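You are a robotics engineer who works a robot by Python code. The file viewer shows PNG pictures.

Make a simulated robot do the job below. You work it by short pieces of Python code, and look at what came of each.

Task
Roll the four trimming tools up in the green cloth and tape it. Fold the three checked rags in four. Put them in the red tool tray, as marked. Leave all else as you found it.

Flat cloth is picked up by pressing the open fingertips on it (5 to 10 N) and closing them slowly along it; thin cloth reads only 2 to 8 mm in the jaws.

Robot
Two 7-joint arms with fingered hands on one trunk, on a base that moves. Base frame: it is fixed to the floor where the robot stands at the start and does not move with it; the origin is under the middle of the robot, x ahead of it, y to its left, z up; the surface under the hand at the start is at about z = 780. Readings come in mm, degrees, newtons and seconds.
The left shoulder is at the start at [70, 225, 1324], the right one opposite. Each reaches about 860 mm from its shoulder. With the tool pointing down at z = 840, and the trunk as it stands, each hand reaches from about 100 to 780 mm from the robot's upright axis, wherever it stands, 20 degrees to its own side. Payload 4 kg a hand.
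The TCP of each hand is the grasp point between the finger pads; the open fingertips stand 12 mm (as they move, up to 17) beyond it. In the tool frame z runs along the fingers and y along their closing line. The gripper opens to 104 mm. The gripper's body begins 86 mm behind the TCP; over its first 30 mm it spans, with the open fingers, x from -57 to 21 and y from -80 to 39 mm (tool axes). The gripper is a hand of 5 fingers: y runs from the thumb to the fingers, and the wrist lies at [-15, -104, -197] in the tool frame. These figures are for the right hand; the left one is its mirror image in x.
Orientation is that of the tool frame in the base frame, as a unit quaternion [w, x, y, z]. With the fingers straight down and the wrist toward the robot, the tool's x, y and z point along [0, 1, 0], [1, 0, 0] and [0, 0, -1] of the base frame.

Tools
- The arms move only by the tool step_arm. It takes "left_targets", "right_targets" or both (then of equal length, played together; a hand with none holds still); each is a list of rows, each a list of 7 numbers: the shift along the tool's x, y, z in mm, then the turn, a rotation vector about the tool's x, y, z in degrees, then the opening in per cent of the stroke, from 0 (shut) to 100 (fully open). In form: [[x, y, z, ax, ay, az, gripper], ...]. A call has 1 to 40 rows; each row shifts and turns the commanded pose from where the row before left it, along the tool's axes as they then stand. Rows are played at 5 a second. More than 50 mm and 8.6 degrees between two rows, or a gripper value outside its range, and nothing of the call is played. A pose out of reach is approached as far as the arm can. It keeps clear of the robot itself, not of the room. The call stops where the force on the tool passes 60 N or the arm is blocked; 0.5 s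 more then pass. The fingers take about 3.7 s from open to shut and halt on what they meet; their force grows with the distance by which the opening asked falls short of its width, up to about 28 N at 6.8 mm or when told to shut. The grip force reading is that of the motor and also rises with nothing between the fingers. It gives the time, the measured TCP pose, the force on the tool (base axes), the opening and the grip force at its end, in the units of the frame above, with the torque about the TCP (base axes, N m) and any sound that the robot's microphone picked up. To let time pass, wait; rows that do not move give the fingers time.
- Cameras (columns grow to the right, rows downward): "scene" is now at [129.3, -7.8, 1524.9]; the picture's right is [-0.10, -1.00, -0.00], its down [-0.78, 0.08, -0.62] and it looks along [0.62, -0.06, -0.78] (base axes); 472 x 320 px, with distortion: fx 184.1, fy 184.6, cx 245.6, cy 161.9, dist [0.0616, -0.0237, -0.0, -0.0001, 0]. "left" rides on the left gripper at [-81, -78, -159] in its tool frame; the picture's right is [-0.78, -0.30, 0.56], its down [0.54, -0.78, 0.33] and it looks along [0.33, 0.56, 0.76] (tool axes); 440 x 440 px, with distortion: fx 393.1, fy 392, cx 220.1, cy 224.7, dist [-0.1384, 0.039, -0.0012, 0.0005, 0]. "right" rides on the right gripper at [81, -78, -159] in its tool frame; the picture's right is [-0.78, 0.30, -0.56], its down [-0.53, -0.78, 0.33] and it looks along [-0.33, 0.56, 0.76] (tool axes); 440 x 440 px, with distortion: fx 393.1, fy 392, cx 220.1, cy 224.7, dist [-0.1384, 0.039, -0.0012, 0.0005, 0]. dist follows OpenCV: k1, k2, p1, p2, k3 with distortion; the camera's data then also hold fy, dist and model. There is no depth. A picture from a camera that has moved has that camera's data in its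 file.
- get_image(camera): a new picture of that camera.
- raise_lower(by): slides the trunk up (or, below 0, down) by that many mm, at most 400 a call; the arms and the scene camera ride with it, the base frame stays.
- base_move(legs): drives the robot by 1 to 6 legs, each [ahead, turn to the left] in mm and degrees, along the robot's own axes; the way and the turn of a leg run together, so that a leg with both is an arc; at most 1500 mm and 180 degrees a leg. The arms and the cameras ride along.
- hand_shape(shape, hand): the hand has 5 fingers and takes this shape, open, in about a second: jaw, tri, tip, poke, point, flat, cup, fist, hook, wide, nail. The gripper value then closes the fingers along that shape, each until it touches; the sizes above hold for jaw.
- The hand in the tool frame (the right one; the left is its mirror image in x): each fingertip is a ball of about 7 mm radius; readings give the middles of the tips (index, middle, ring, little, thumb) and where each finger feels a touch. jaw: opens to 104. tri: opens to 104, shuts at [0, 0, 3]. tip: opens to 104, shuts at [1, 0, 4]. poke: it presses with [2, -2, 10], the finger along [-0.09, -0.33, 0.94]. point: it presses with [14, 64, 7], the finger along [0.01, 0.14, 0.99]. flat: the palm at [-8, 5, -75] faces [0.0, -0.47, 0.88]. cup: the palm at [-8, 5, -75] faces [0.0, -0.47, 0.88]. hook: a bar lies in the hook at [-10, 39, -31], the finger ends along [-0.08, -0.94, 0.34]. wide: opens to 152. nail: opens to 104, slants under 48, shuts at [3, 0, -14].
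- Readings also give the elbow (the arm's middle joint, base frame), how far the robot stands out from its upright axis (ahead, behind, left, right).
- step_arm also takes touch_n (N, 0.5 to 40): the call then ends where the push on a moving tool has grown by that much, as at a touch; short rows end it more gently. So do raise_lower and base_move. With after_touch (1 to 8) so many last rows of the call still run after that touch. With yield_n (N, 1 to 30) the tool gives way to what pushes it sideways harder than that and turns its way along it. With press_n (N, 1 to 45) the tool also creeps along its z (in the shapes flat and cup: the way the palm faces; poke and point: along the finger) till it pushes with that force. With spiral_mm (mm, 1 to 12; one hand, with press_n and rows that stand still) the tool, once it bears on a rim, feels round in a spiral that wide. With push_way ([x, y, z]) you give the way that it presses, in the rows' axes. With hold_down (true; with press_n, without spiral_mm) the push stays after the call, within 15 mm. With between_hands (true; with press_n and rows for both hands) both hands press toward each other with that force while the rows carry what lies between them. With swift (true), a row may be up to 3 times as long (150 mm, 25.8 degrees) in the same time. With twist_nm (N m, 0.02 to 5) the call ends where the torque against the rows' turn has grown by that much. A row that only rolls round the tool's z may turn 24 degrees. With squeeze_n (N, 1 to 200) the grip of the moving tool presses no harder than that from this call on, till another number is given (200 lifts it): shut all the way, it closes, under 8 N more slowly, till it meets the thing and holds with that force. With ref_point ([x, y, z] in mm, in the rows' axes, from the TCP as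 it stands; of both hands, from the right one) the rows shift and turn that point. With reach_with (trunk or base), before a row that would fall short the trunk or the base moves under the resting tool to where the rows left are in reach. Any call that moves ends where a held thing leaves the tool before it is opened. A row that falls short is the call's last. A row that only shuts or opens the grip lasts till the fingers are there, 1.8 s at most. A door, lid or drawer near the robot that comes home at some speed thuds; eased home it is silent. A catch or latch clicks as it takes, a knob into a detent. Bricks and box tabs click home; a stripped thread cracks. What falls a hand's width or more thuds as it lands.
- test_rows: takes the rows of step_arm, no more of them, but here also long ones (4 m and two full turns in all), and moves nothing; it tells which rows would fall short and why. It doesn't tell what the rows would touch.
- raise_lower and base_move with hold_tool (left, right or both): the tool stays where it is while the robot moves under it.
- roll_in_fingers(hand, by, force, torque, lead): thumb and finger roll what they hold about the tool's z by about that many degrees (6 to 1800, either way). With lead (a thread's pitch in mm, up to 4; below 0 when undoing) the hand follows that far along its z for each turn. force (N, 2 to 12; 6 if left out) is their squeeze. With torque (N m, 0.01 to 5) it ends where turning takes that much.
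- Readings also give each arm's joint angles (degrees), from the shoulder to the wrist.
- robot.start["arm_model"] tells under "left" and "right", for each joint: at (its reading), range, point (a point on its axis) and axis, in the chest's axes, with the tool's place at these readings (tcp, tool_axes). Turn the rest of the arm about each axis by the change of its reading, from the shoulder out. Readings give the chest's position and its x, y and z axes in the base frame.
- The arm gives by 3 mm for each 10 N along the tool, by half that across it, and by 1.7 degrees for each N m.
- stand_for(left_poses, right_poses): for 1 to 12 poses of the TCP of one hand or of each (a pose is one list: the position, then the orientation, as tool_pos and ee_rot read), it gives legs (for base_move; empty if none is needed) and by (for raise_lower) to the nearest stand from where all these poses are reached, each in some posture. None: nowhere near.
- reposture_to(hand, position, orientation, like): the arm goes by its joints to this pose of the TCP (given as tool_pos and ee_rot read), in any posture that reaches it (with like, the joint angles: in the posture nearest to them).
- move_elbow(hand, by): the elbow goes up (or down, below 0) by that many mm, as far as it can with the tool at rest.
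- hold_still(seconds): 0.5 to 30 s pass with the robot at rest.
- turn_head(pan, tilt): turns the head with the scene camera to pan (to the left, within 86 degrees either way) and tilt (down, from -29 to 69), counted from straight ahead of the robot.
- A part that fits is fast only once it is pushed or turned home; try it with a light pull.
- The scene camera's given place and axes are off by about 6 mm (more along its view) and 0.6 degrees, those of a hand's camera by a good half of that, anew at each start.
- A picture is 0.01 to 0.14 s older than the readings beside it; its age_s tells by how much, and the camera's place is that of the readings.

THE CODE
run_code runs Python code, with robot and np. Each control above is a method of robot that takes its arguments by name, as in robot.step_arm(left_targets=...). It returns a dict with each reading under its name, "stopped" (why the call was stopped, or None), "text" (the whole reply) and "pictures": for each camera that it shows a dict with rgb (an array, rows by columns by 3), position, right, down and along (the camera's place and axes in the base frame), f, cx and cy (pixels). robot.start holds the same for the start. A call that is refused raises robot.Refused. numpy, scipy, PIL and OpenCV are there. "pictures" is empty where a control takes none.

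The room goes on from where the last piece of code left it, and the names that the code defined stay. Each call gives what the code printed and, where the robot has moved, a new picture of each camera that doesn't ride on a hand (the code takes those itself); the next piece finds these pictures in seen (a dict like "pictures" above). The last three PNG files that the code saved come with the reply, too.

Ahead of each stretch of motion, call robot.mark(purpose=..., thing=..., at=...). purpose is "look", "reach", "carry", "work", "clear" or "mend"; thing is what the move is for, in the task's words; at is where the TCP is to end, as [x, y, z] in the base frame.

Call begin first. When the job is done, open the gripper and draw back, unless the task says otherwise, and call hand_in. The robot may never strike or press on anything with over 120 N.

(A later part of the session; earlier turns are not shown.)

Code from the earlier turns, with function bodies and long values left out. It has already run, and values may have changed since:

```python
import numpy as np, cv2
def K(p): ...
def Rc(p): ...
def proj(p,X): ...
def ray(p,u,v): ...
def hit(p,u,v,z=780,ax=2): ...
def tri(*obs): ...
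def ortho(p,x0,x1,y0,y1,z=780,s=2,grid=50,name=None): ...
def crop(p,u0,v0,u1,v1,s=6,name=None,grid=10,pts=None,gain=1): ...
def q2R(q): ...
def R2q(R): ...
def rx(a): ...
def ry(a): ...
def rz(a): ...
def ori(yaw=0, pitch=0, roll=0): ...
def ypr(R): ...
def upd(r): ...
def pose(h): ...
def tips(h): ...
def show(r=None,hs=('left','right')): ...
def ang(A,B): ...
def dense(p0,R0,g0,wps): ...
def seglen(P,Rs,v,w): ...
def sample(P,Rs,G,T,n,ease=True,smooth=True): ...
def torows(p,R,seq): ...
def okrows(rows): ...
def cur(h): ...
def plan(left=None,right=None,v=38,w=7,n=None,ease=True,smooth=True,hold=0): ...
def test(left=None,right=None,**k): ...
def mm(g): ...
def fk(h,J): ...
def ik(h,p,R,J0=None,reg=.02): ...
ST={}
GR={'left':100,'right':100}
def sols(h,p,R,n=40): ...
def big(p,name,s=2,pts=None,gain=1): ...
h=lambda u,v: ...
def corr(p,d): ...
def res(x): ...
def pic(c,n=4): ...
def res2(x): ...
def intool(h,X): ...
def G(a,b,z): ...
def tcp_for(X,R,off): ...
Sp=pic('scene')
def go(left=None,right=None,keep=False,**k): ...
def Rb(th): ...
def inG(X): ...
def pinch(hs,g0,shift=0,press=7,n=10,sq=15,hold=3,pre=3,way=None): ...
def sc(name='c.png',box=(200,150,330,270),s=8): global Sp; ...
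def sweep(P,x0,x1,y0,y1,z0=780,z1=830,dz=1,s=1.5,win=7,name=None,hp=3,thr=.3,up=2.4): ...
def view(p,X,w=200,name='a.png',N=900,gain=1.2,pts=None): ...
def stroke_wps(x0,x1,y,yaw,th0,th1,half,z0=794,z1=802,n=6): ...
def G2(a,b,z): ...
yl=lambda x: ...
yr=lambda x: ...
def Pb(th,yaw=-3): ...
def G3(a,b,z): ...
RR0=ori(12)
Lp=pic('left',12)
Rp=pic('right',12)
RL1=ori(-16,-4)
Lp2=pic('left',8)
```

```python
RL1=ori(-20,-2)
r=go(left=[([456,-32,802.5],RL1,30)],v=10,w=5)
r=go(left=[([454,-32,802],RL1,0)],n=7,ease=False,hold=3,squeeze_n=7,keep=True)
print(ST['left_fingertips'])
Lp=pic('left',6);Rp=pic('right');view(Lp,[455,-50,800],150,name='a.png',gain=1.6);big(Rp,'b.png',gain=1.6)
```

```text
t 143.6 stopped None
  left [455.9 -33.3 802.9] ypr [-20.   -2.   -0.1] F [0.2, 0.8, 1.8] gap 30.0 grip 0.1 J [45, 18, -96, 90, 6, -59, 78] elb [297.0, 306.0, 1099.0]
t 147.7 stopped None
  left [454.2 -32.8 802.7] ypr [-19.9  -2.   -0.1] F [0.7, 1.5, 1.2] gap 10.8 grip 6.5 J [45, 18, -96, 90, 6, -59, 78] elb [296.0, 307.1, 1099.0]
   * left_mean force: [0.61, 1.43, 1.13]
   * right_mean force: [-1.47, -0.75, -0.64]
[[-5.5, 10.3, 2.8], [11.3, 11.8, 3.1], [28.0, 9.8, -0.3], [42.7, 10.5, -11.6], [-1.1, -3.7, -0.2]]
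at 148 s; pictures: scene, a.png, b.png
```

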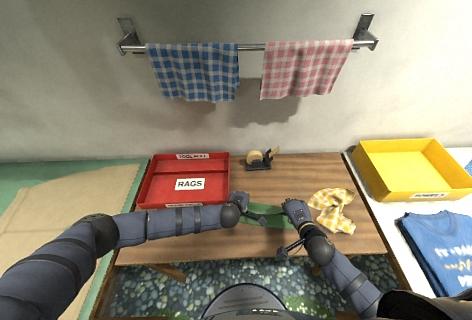

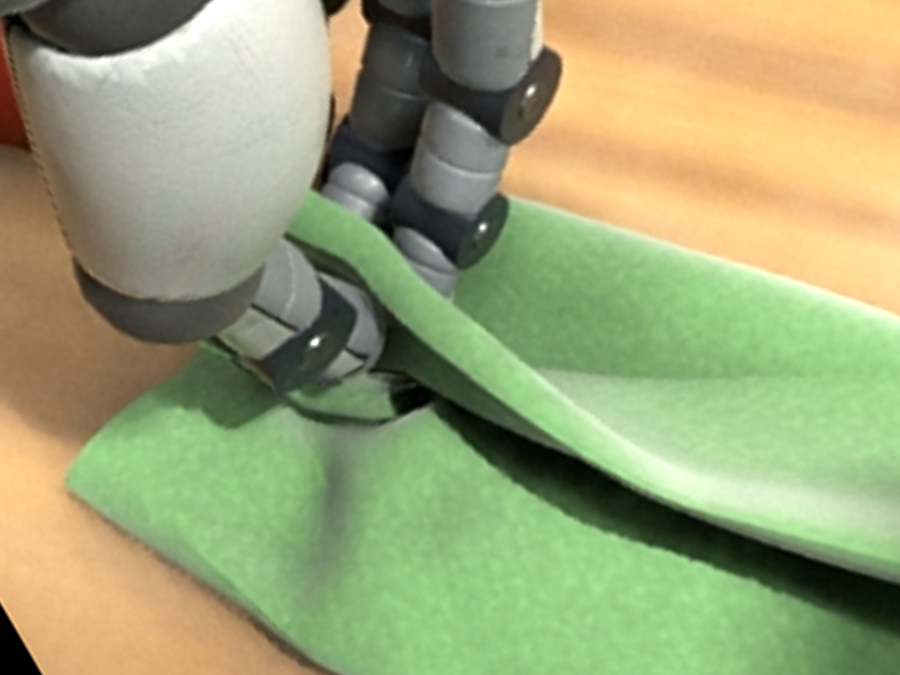

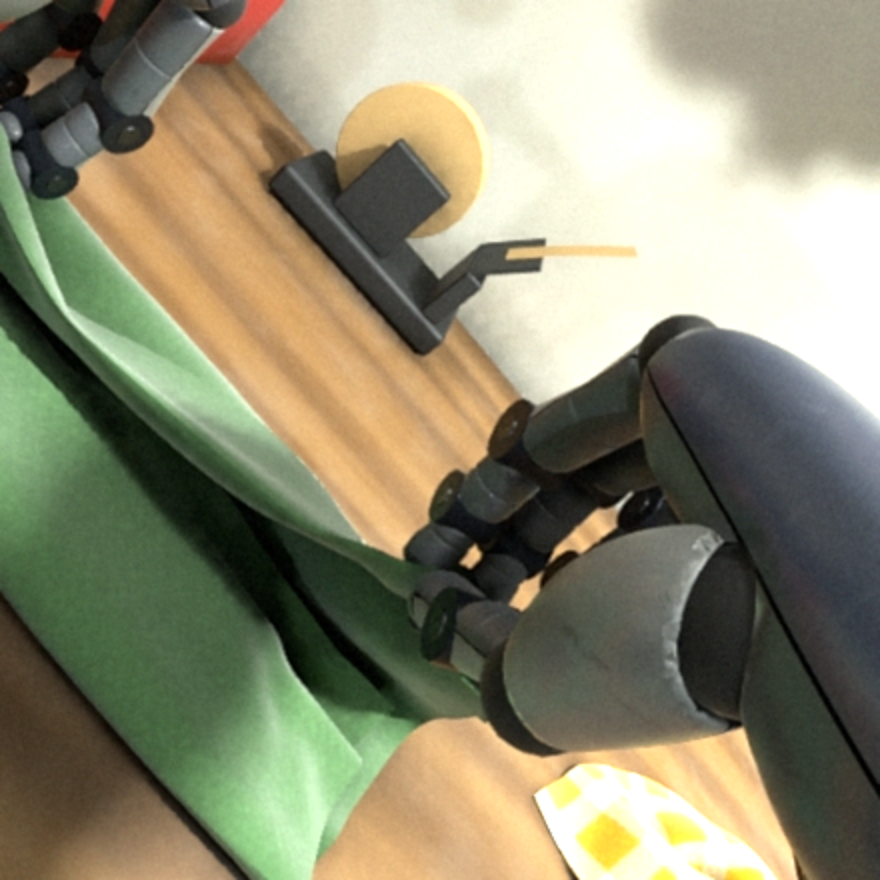

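```python
robot.mark(purpose='work',thing='green cloth: wind the far end over the tools',at=G3(-158,-84,812).tolist())
RL1=ori(-24)
wl=[(G3(-100,85,825),Pb(-14,-8)@RL1,0),(G3(-120,85,828),Pb(-25,-8)@RL1,0),(G3(-143,85,812),Pb(-35,-8)@RL1,0)]
wr=[(G3(-118,-84,840),Pb(-28,-8)@RR0,0),(G3(-138,-84,830),Pb(-32,-8)@RR0,0),(G3(-158,-84,812),Pb(-37,-8)@RR0,0)]
t=test(left=wl,right=wr,v=9,w=4)
if 'every row' in t['text']:
    r=go(left=wl,right=wr,v=9,w=4)
    Lp=pic('left');Rp=pic('right');view(Lp,[420,-70,800],200,name='a.png',gain=1.6);view(Rp,[400,-150,800],220,name='b.png',gain=1.6);sc()
```

```text
12 rows: every row is in reach
left fingertips at the last pose, as now bent (base frame): [[406.0, -36.0, 814.0], [414.0, -21.0, 818.0], [416.0, -4.0, 821.0], [415.0, 10.0, 834.0], [396.0, -26.0, 810.0]]
right fingertips at the last pose, as now bent (base frame): [[373.0, -183.0, 815.0], [370.0, -200.0, 816.0], [369.0, -217.0, 821.0], [366.0, -230.0, 835.0], [361.0, -190.0, 813.0]]
t 150.6 stopped None
  left [399.  -26.6 811. ] ypr [-27.4 -33.8  11.1] F [-1.3, 1.3, 0.1] gap 10.8 grip 6.8 J [31, 20, -106, 93, -50, -71, 99] elb [230.0, 322.0, 1053.0]
  right [ 360.6 -191.8  811.8] ypr [ 16.3 -34.2 -14.5] F [-0.1, -1.7, -1.3] gap 6.8 grip 17.4 J [-38, -4, 1, 105, -54, 8, 36] elb [-115.0, -201.0, 1053.0]
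at 151 s; pictures: scene, a.png, b.png, c.png
```

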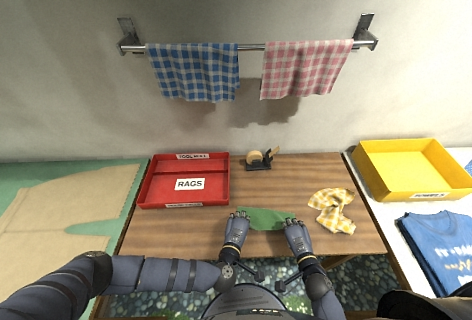

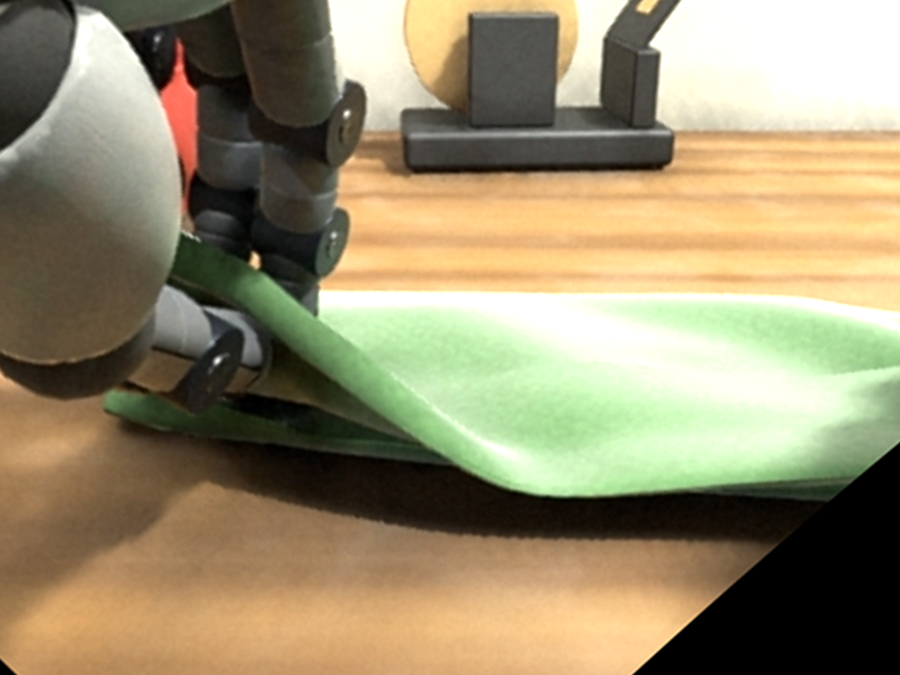

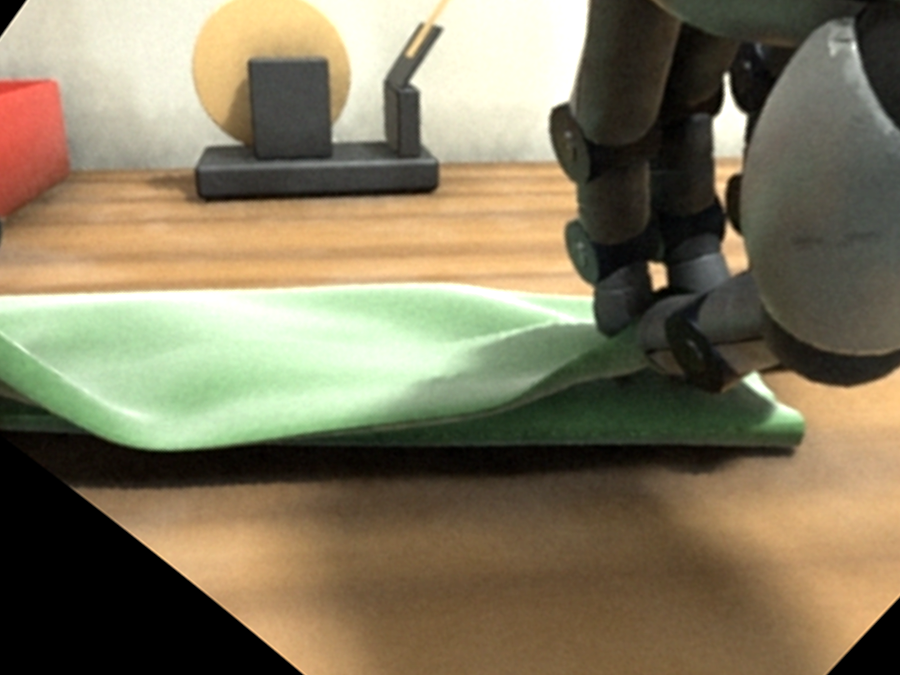

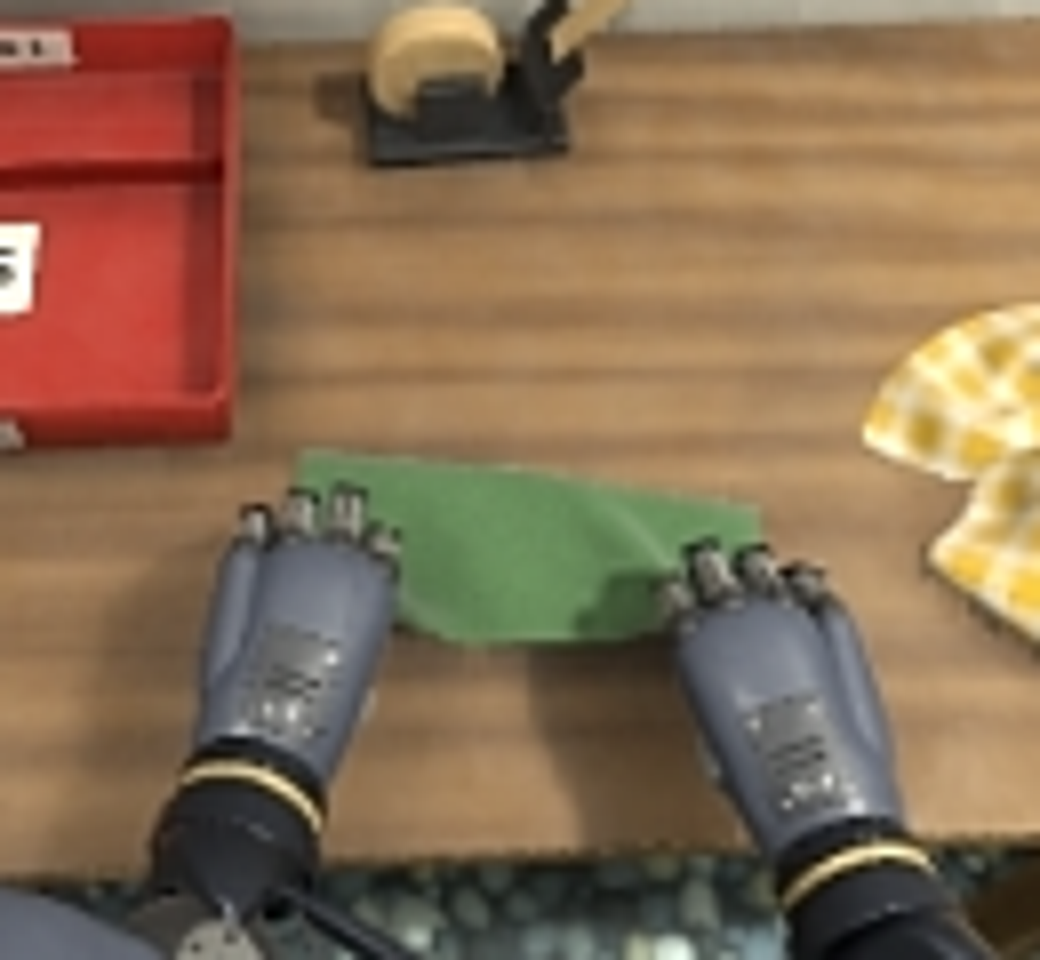

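```python
robot.mark(purpose='clear',thing='green cloth',at=G3(-190,-90,850).tolist())
Rl_,Rr_=pose('left')[1],pose('right')[1]
r=go(left=[(G3(-146,85,811),Rl_,20)],right=[(G3(-161,-84,810),Rr_,18)],n=3,hold=2)
wl=[(G3(-175,86,808),Pb(-28,-8)@RL1,24),(G3(-192,92,815),Pb(-18,-8)@RL1,24),(G3(-185,100,855),Pb(-5,-8)@RL1,24)]
wr=[(G3(-185,-85,808),Pb(-28,-8)@RR0,22),(G3(-200,-90,815),Pb(-18,-8)@RR0,22),(G3(-185,-95,855),Pb(-5,-8)@RR0,22)]
t=test(left=wl,right=wr,v=14,w=5)
if 'every row' in t['text']:
    r=go(left=wl,right=wr,v=14,w=5)
    Lp=pic('left');Rp=pic('right');view(Lp,[410,-100,795],260,name='a.png',gain=1.4);view(Rp,[400,-130,795],260,name='b.png',gain=1.4);sc()
```

```text
t 151.7 stopped None
  left [396.7 -25.7 811.3] ypr [-27.4 -33.8  11.1] F [-0.4, 2.4, 1.4] gap 20.3 grip 0.0 J [31, 21, -106, 93, -50, -72, 99] elb [229.0, 323.0, 1052.0]
  right [ 358.6 -191.1  810.1] ypr [ 16.2 -34.2 -14.5] F [-1.3, -2.0, -0.5] gap 18.6 grip 0.1 J [-38, -4, 1, 105, -48, 8, 31] elb [-116.0, -204.0, 1053.0]
   * left_mean force: [-0.34, 2.41, 1.24]
   * right_mean force: [-1.34, -2.07, -0.51]
10 rows: every row is in reach
left fingertips at the last pose, as now bent (base frame): [[373.0, -18.0, 853.0], [381.0, -2.0, 853.0], [388.0, 13.0, 858.0], [395.0, 26.0, 870.0], [344.0, 2.0, 851.0]]
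right fingertips at the last pose, as now bent (base frame): [[348.0, -189.0, 852.0], [351.0, -206.0, 853.0], [356.0, -222.0, 857.0], [359.0, -236.0, 870.0], [316.0, -202.0, 851.0]]
t 154.2 stopped None
  left [359.2  -5.3 854.8] ypr [-24.1  -4.8   1.3] F [-0.3, 1.6, 1.1] gap 24.3 grip 0.0 J [41, 28, -98, 115, -5, -73, 79] elb [265.0, 360.0, 1094.0]
  right [ 331.7 -198.2  854.9] ypr [12.2 -4.9 -1.7] F [0.4, -0.7, -0.6] gap 22.6 grip 0.1 J [-28, 34, -20, 128, -3, -51, 30] elb [-42.0, -404.0, 1070.0]
at 154 s; pictures: scene, a.png, b.png, c.png
```

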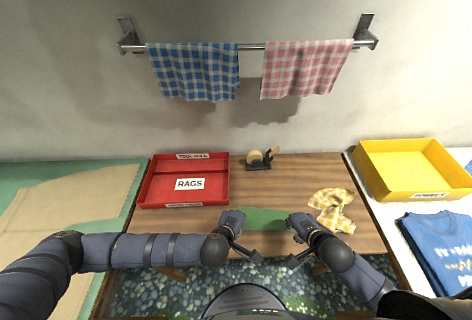

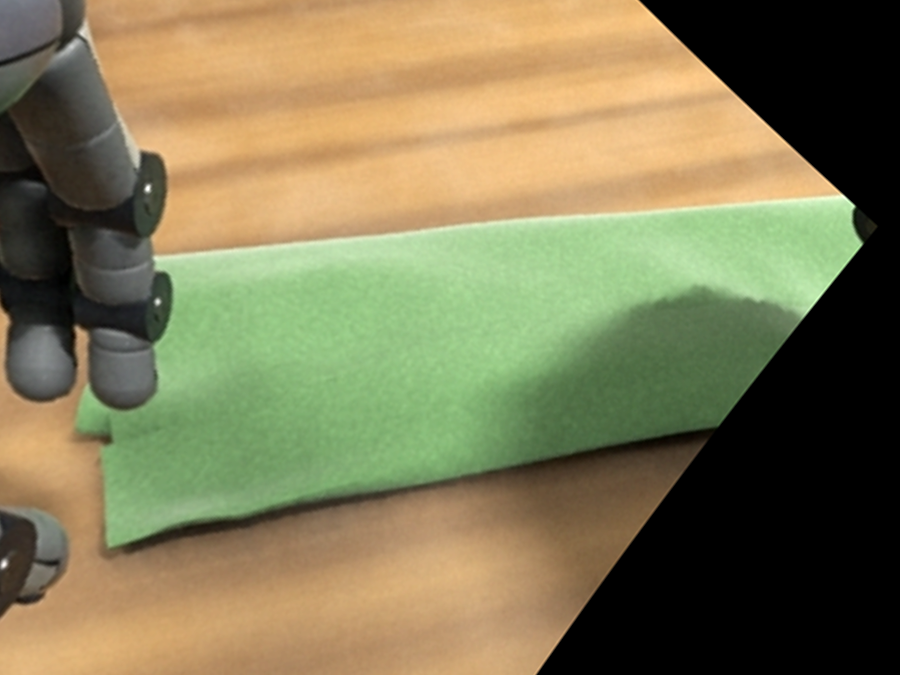

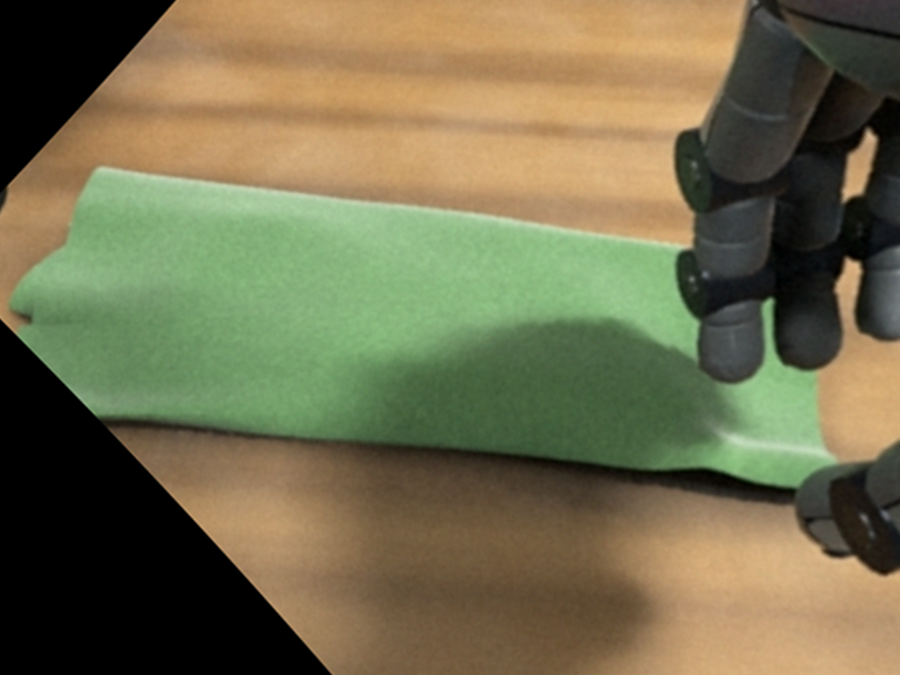

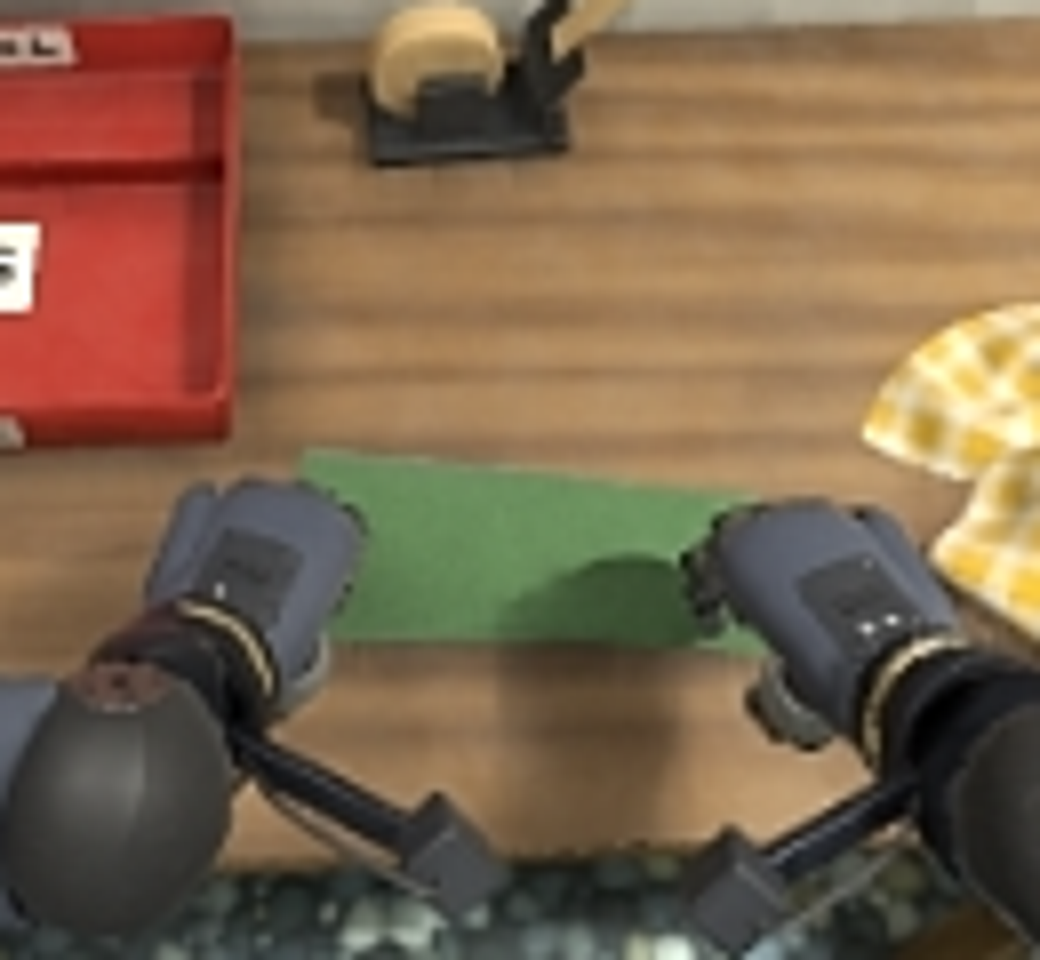

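```python
Lp=pic('left',10);Rp=pic('right',10)
ortho(Lp,330,510,-270,30,z=792,s=3.5,name='a.png',grid=20);ortho(Rp,330,510,-270,30,z=792,s=3.5,name='b.png',grid=20)
Z,Q=sweep([Lp,Rp,Sp][:2],350,500,-240,10,z0=780,z1=815,name='c.png',win=10,hp=2,thr=.1,up=2.8)
```

```text
at 154 s; pictures: a.png, b.png, c.png
```

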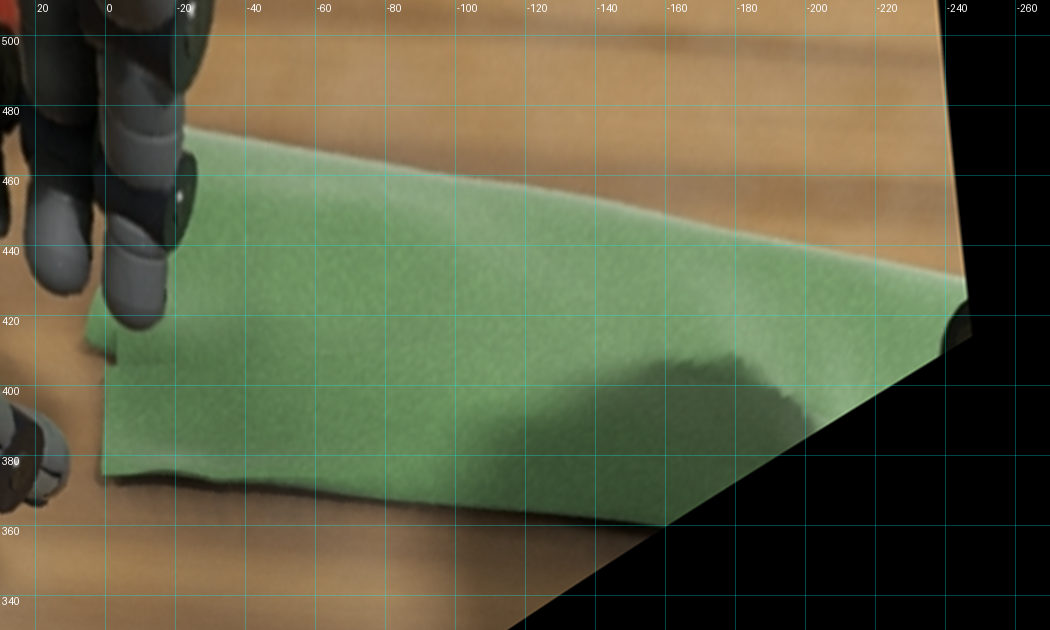

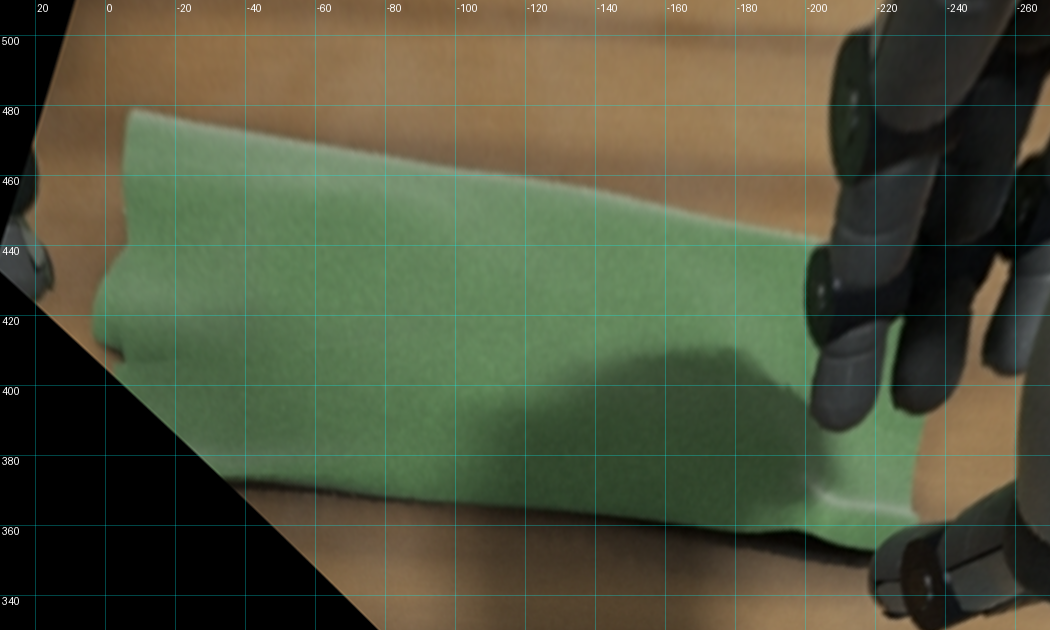

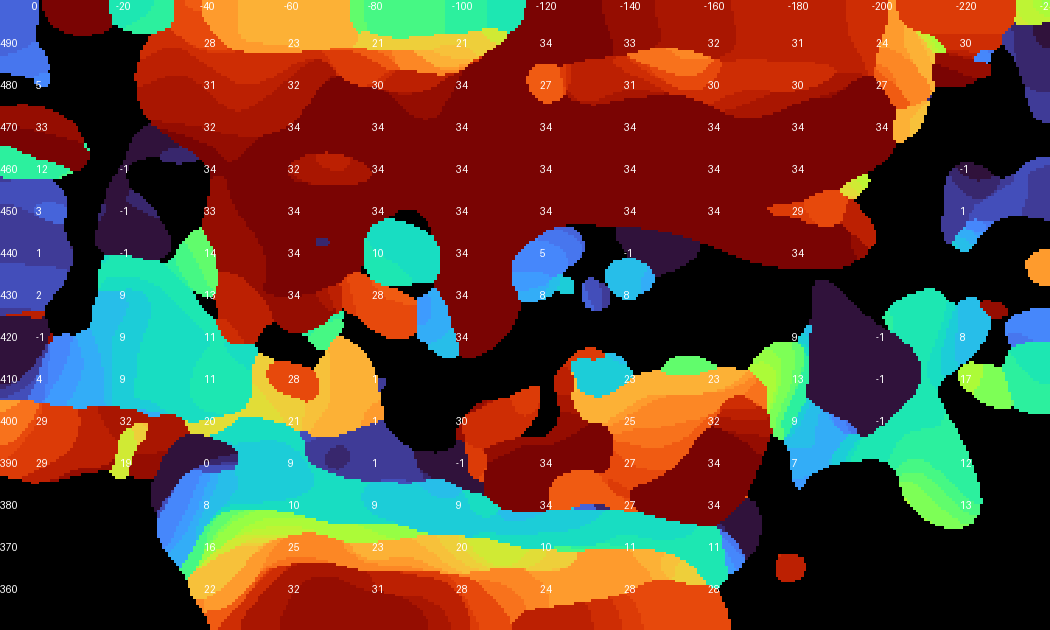

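```python
robot.mark(purpose='clear',thing='left hand away from the roll',at=[450,190,868])
RLp=ori(-96,-30)
r=go(left=[([400,90,890],ori(-55,-12),18),([452,190,868],RLp,10)],v=32)
robot.mark(purpose='reach',thing='green roll',at=[330,-115,800])
r=upd(robot.hand_shape(shape='flat',hand='right')); GR['right']=100; show(r,('right',)); print(ST['right_fingertips'])
T=np.array(ST['right_fingertips']); n=np.array([0,-.47,.883]); u=np.array([0,.883,.47]); print('normal',(T-[-8,5,-75])@n,'along',(T-[-8,5,-75])@u)
Lp=pic('left');Rp=pic('right');big(Lp,'a.png');big(Rp,'b.png')
```

```text
t 157.1 stopped None
  left [452.3 189.6 868.9] ypr [-95.8 -30.   -0.3] F [-2.0, 1.8, 2.1] gap 10.1 grip 0.1 J [68, 44, -122, 66, 2, 60, 45] elb [296.0, 444.0, 1223.0]
t 158.0 stopped None
  right [ 332.2 -198.3  854.7] ypr [12.2 -5.  -1.6] F [0.3, -0.6, -0.1] gap 96.0 grip 0.0 J [-28, 34, -20, 128, -3, -51, 30] elb [-43.0, -404.0, 1070.0]
[[11.4, 91.0, -18.5], [-11.1, 100.6, -14.1], [-30.8, 92.5, -19.5], [-55.4, 70.3, -32.3], [45.9, 53.6, -46.6]]
normal [9.5 8.8 7.9 7.  2.2] along [102.5 113.  103.3  77.7  56.3]
at 158 s; pictures: scene, a.png, b.png
```

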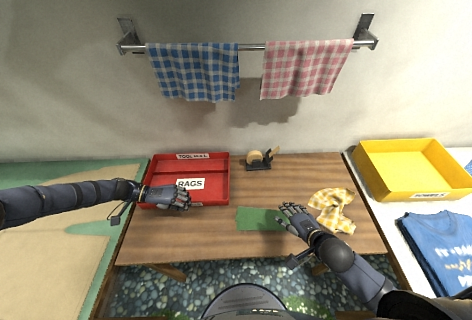

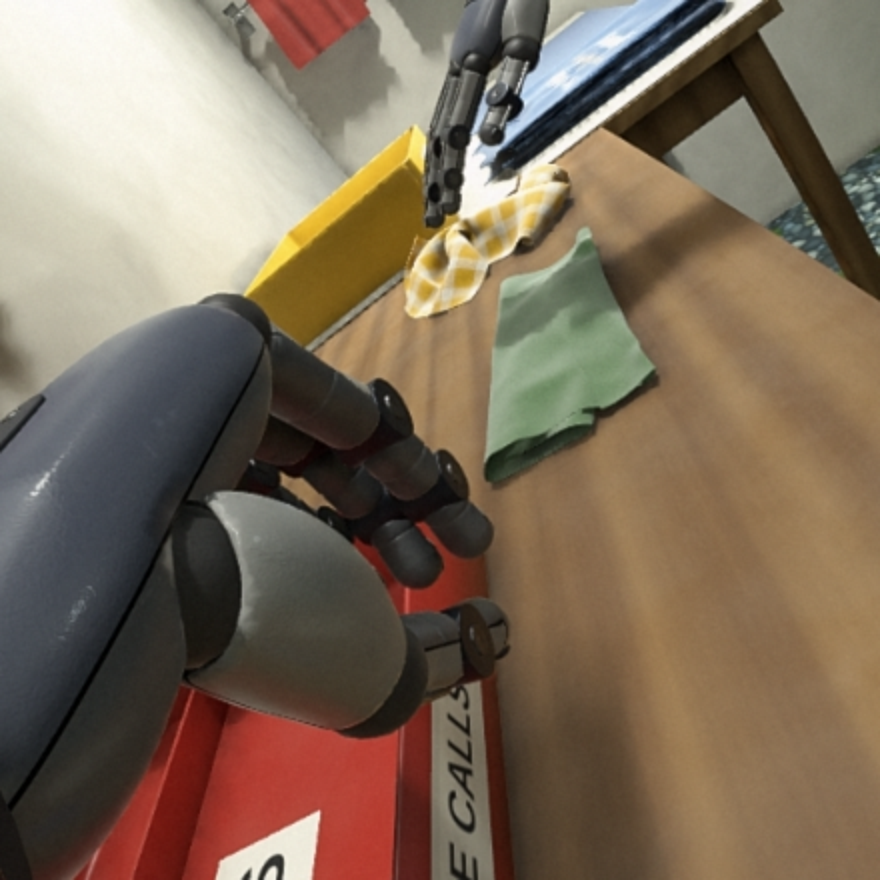

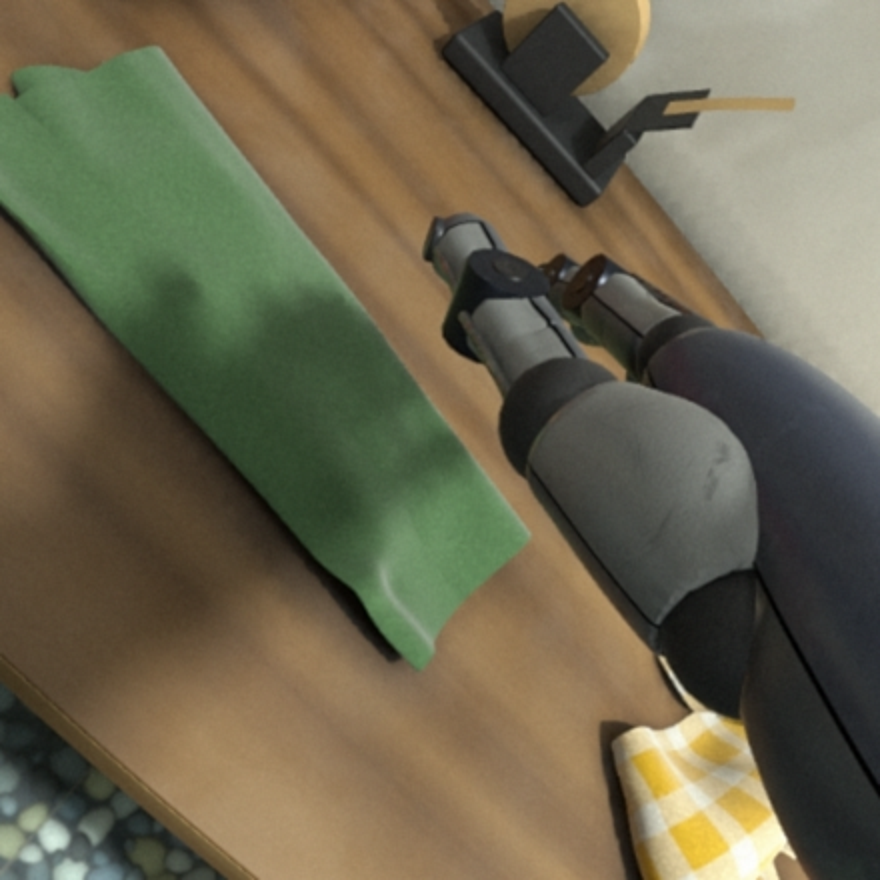

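```python
MT=np.array([-11.1,100.6,-14.1])
Rf=ori(-9,-29)
def FP(x,y,z,R=None): R=Rf if R is None else R; return np.array([x,y,z])-R@MT
wr=[(FP(445,-150,850,ori(-2,-22)),ori(-2,-22),100),(FP(448,-125,815),Rf,100)]
t=test(right=wr+[(FP(448,-125,803),Rf,100),(FP(565,-143,796),Rf,100)],v=25)
for w in wr+[(FP(565,-143,796),Rf)]:
    print(w[0],'cam',w[0]+w[1]@[81,-78,-159],'wrist',w[0]+w[1]@[-15,-104,-197],'palm',w[0]+w[1]@[-8,5,-75],'low corner',w[0]+w[1]@[0,-52,-100])
view(Lp,[420,-60,790],150,name='a.png',gain=1.4)
```

```text
14 rows: every row is in reach
right fingertips at the last pose, as now bent (base frame): [[558.0, -119.0, 796.0], [565.0, -142.0, 796.0], [552.0, -162.0, 796.0], [525.0, -181.0, 798.0], [518.0, -77.0, 802.0]]
[ 357.4 -135.8  799.2] cam [228.5 -50.3 917.4] wrist [ 186.8 -144.9  942.9] palm [ 333.7 -143.   870.7] low corner [ 271.8 -132.8  872.5]
[ 369.6 -101.3  753.9] cam [238.7   1.4 855.1] wrist [183.1 -87.  875.8] palm [ 336.7 -104.2  821.9] low corner [276.8 -86.6 816.1]
[ 486.6 -119.3  734.9] cam [355.7 -16.6 836.1] wrist [ 300.1 -105.   856.8] palm [ 453.7 -122.2  802.9] low corner [ 393.8 -104.6  797.1]
at 158 s; pictures: scene, a.png
```

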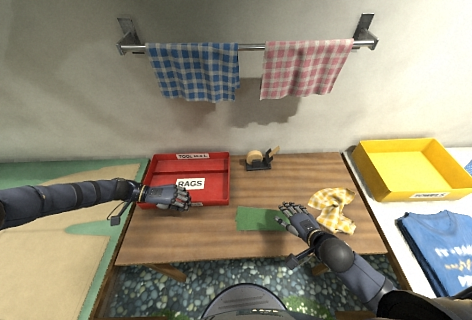

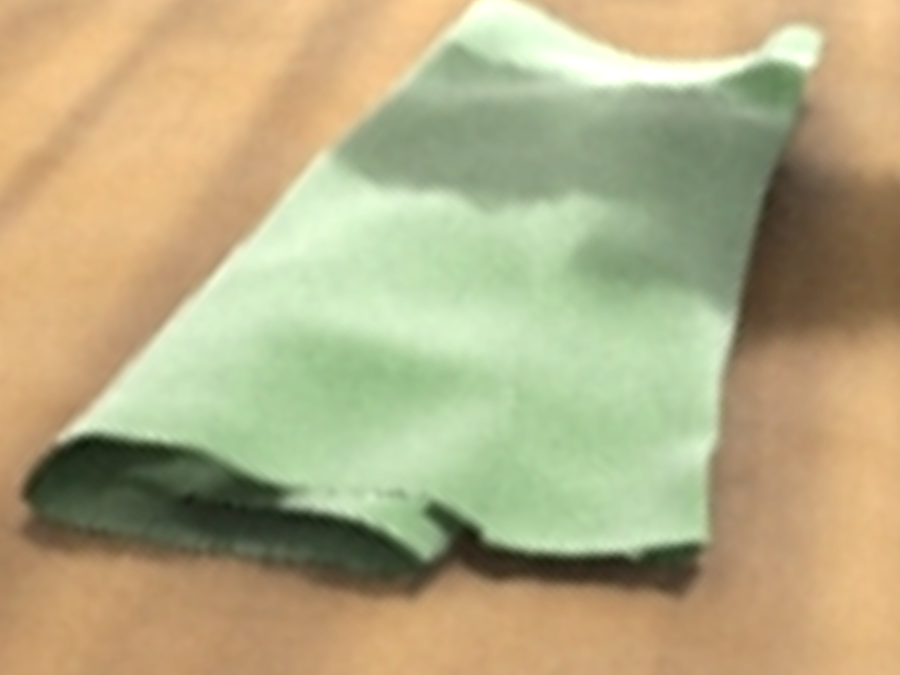

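```python
robot.mark(purpose='reach',thing='green roll',at=FP(446,-125,803).tolist())
r=go(right=[(FP(445,-150,850,ori(-2,-22)),ori(-2,-22),100),(FP(446,-125,814),Rf,100)],v=25)
r=go(right=[(FP(446,-125,796),Rf,100)],n=9,ease=False,touch_n=5)
print(tips('right'))
Lp=pic('left');Rp=pic('right');view(Lp,[420,-70,795],190,name='a.png',gain=1.4);big(Rp,'b.png')
```

```text
t 160.9 stopped None
  right [ 367.4 -101.   753.5] ypr [ -8.9 -28.9  -0.1] F [-1.3, -0.4, 0.2] gap 0.0 grip 0.0 J [-14, 16, -49, 90, -76, -54, 101] elb [4.0, -304.0, 1011.0]
t 163.2 stopped None
  right [ 367.7 -100.8  736.1] ypr [ -8.9 -29.3  -0.1] F [-1.3, -0.2, 2.1] gap 0.0 grip 0.1 J [-13, 15, -49, 85, -78, -54, 105] elb [10.0, -298.0, 1008.0]
[[ 440.7  -99.8  804.6]
 [ 448.7 -124.1  803.8]
 [ 434.4 -143.7  801.1]
 [ 405.7 -162.2  804.7]
 [ 400.3  -63.7  804.6]]
at 163 s; pictures: scene, a.png, b.png
```

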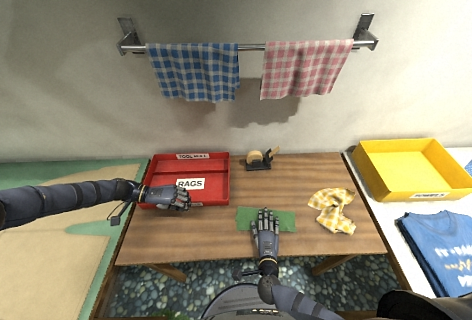

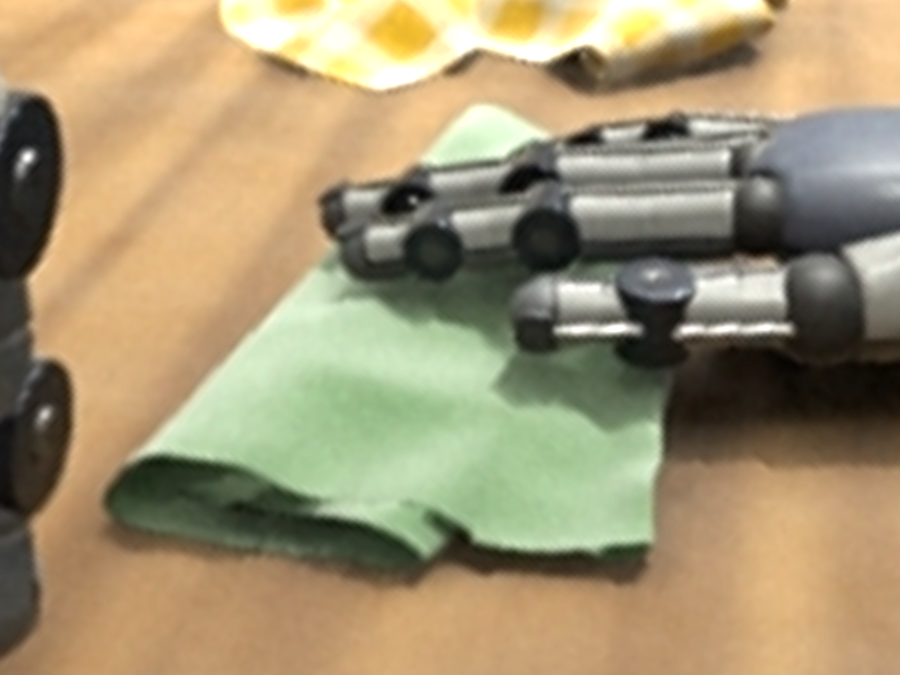

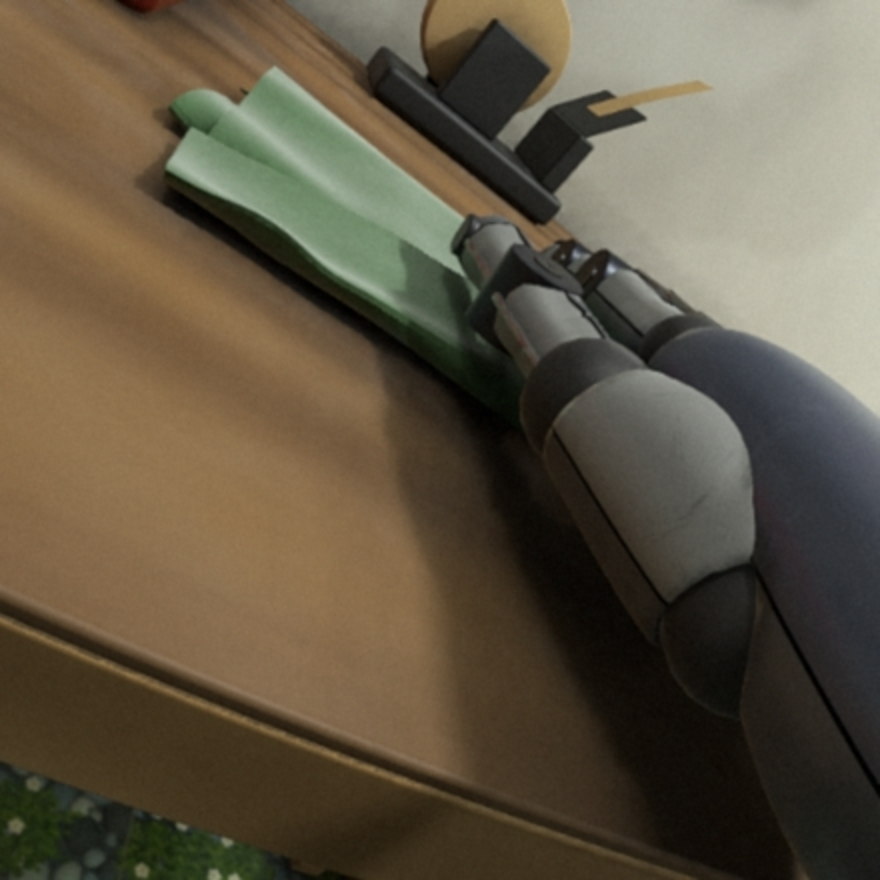

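```python
p0=pose('right')[0]; d9=rz(-9)@np.array([1,0,0.])
robot.mark(purpose='work',thing='green roll: roll it on',at=(p0+110*d9).tolist())
r=go(right=[(p0+50*d9+[0,0,-1],Rf,100)],v=7)
print(tips('right'))
Lp=pic('left');Rp=pic('right');view(Lp,[440,-70,795],190,name='a.png',gain=1.4);big(Rp,'b.png');sc()
```

```text
t 165.6 stopped None
  right [ 416.7 -108.8  733.1] ypr [ -8.8 -29.    0. ] F [-1.7, -1.2, 0.1] gap 0.0 grip 0.0 J [-8, 14, -47, 81, -74, -50, 103] elb [40.0, -292.0, 1003.0]
[[ 490.1 -107.8  801.2]
 [ 498.2 -132.1  800.3]
 [ 485.2 -152.1  801.7]
 [ 455.2 -170.3  801.4]
 [ 449.6  -71.8  801.5]]
at 166 s; pictures: scene, a.png, b.png, c.png
```

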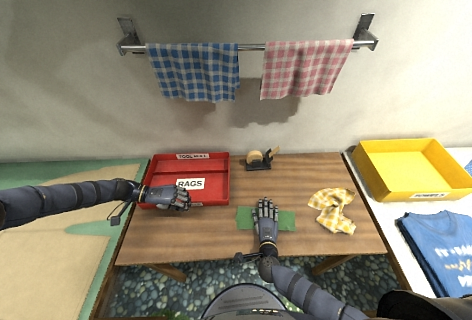

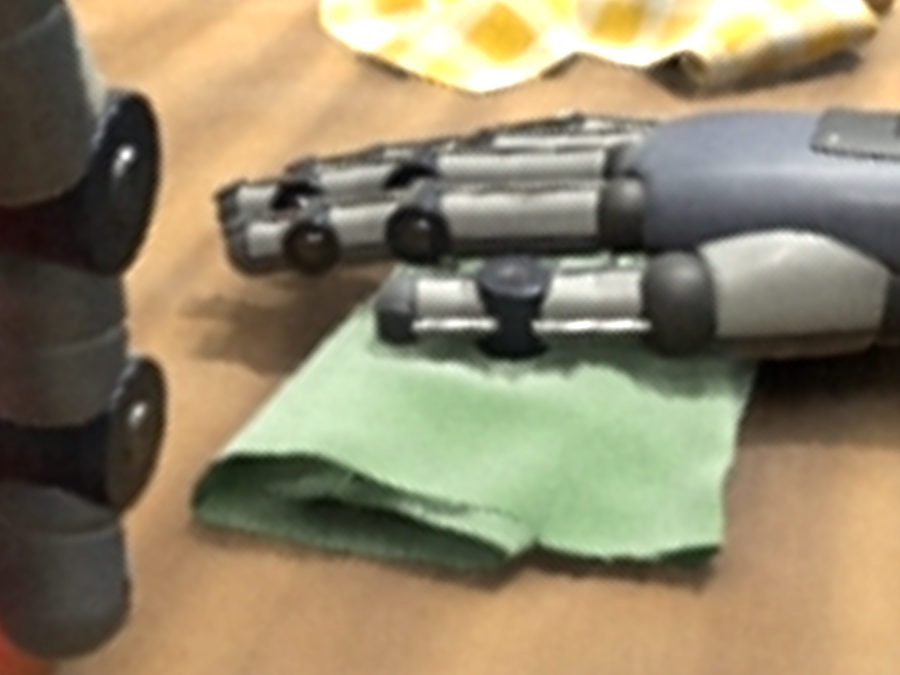

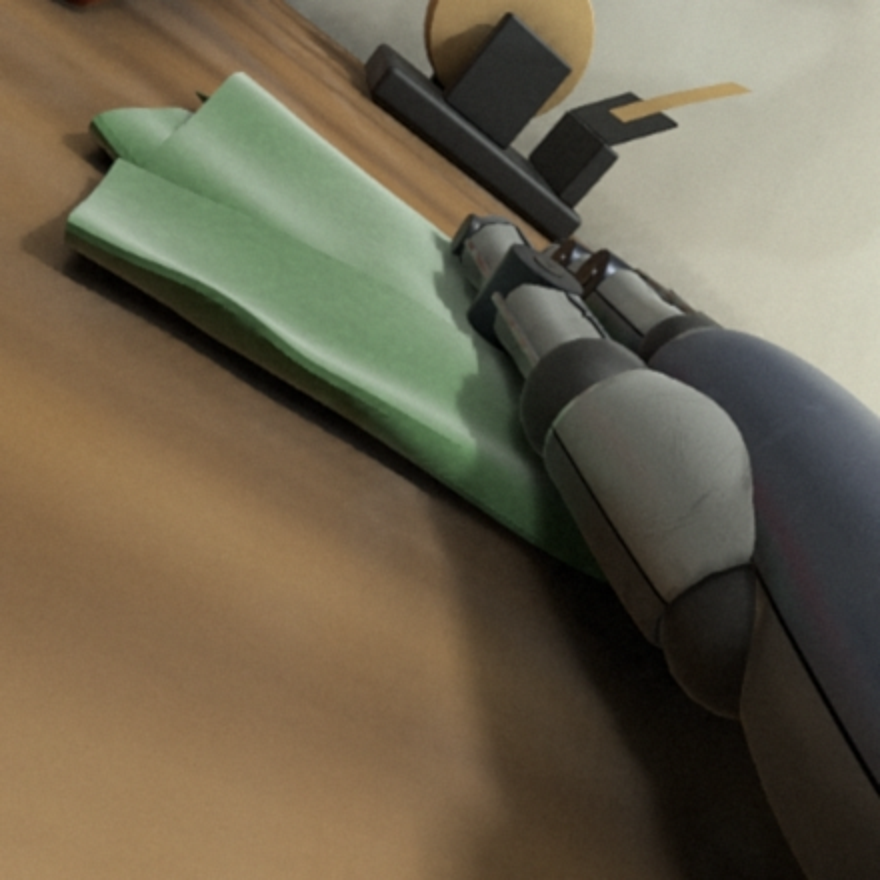

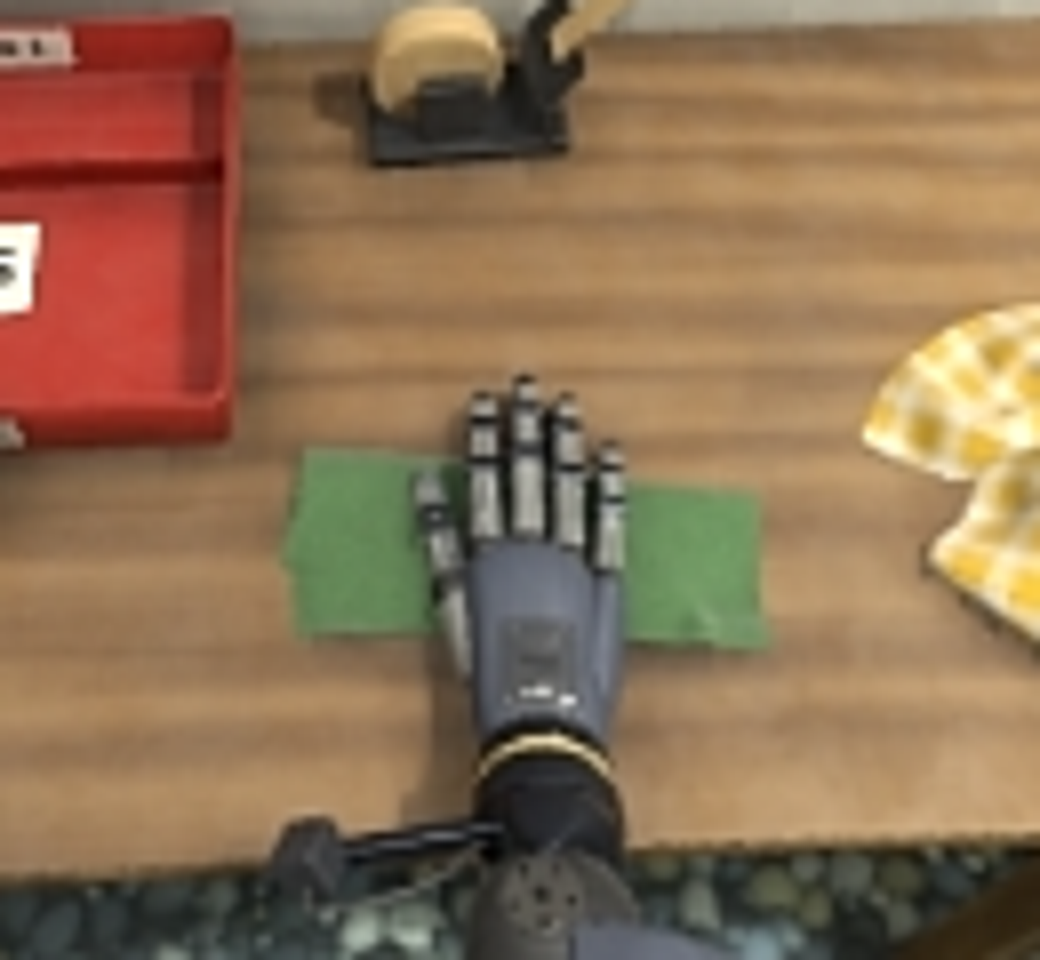

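```python
R=pose('right')[1]; st=R.T@d9*3
rows=[[0,0,0,0,0,0,100]]*4+[[*st,0,0,0,100]]*10
r=upd(robot.step_arm(right_targets=[[float(x) for x in q] for q in rows],press_n=7)); show(r,('right',))
print(tips('right'))
Lp=pic('left');Rp=pic('right');view(Lp,[440,-70,795],190,name='a.png',gain=1.4);big(Rp,'b.png');sc()
```

```text
t 168.9 stopped None
  right [ 446.9 -113.2  730.9] ypr [ -8.8 -28.8   0. ] F [-2.6, 0.3, 6.4] gap 0.0 grip 0.2 J [-4, 13, -45, 78, -72, -48, 102] elb [61.0, -287.0, 1000.0]
[[ 520.4 -112.2  798.8]
 [ 528.5 -136.6  797.8]
 [ 515.6 -156.5  799.3]
 [ 485.6 -174.7  799. ]
 [ 478.6  -75.6  799.3]]
at 171 s; pictures: scene, a.png, b.png, c.png
```

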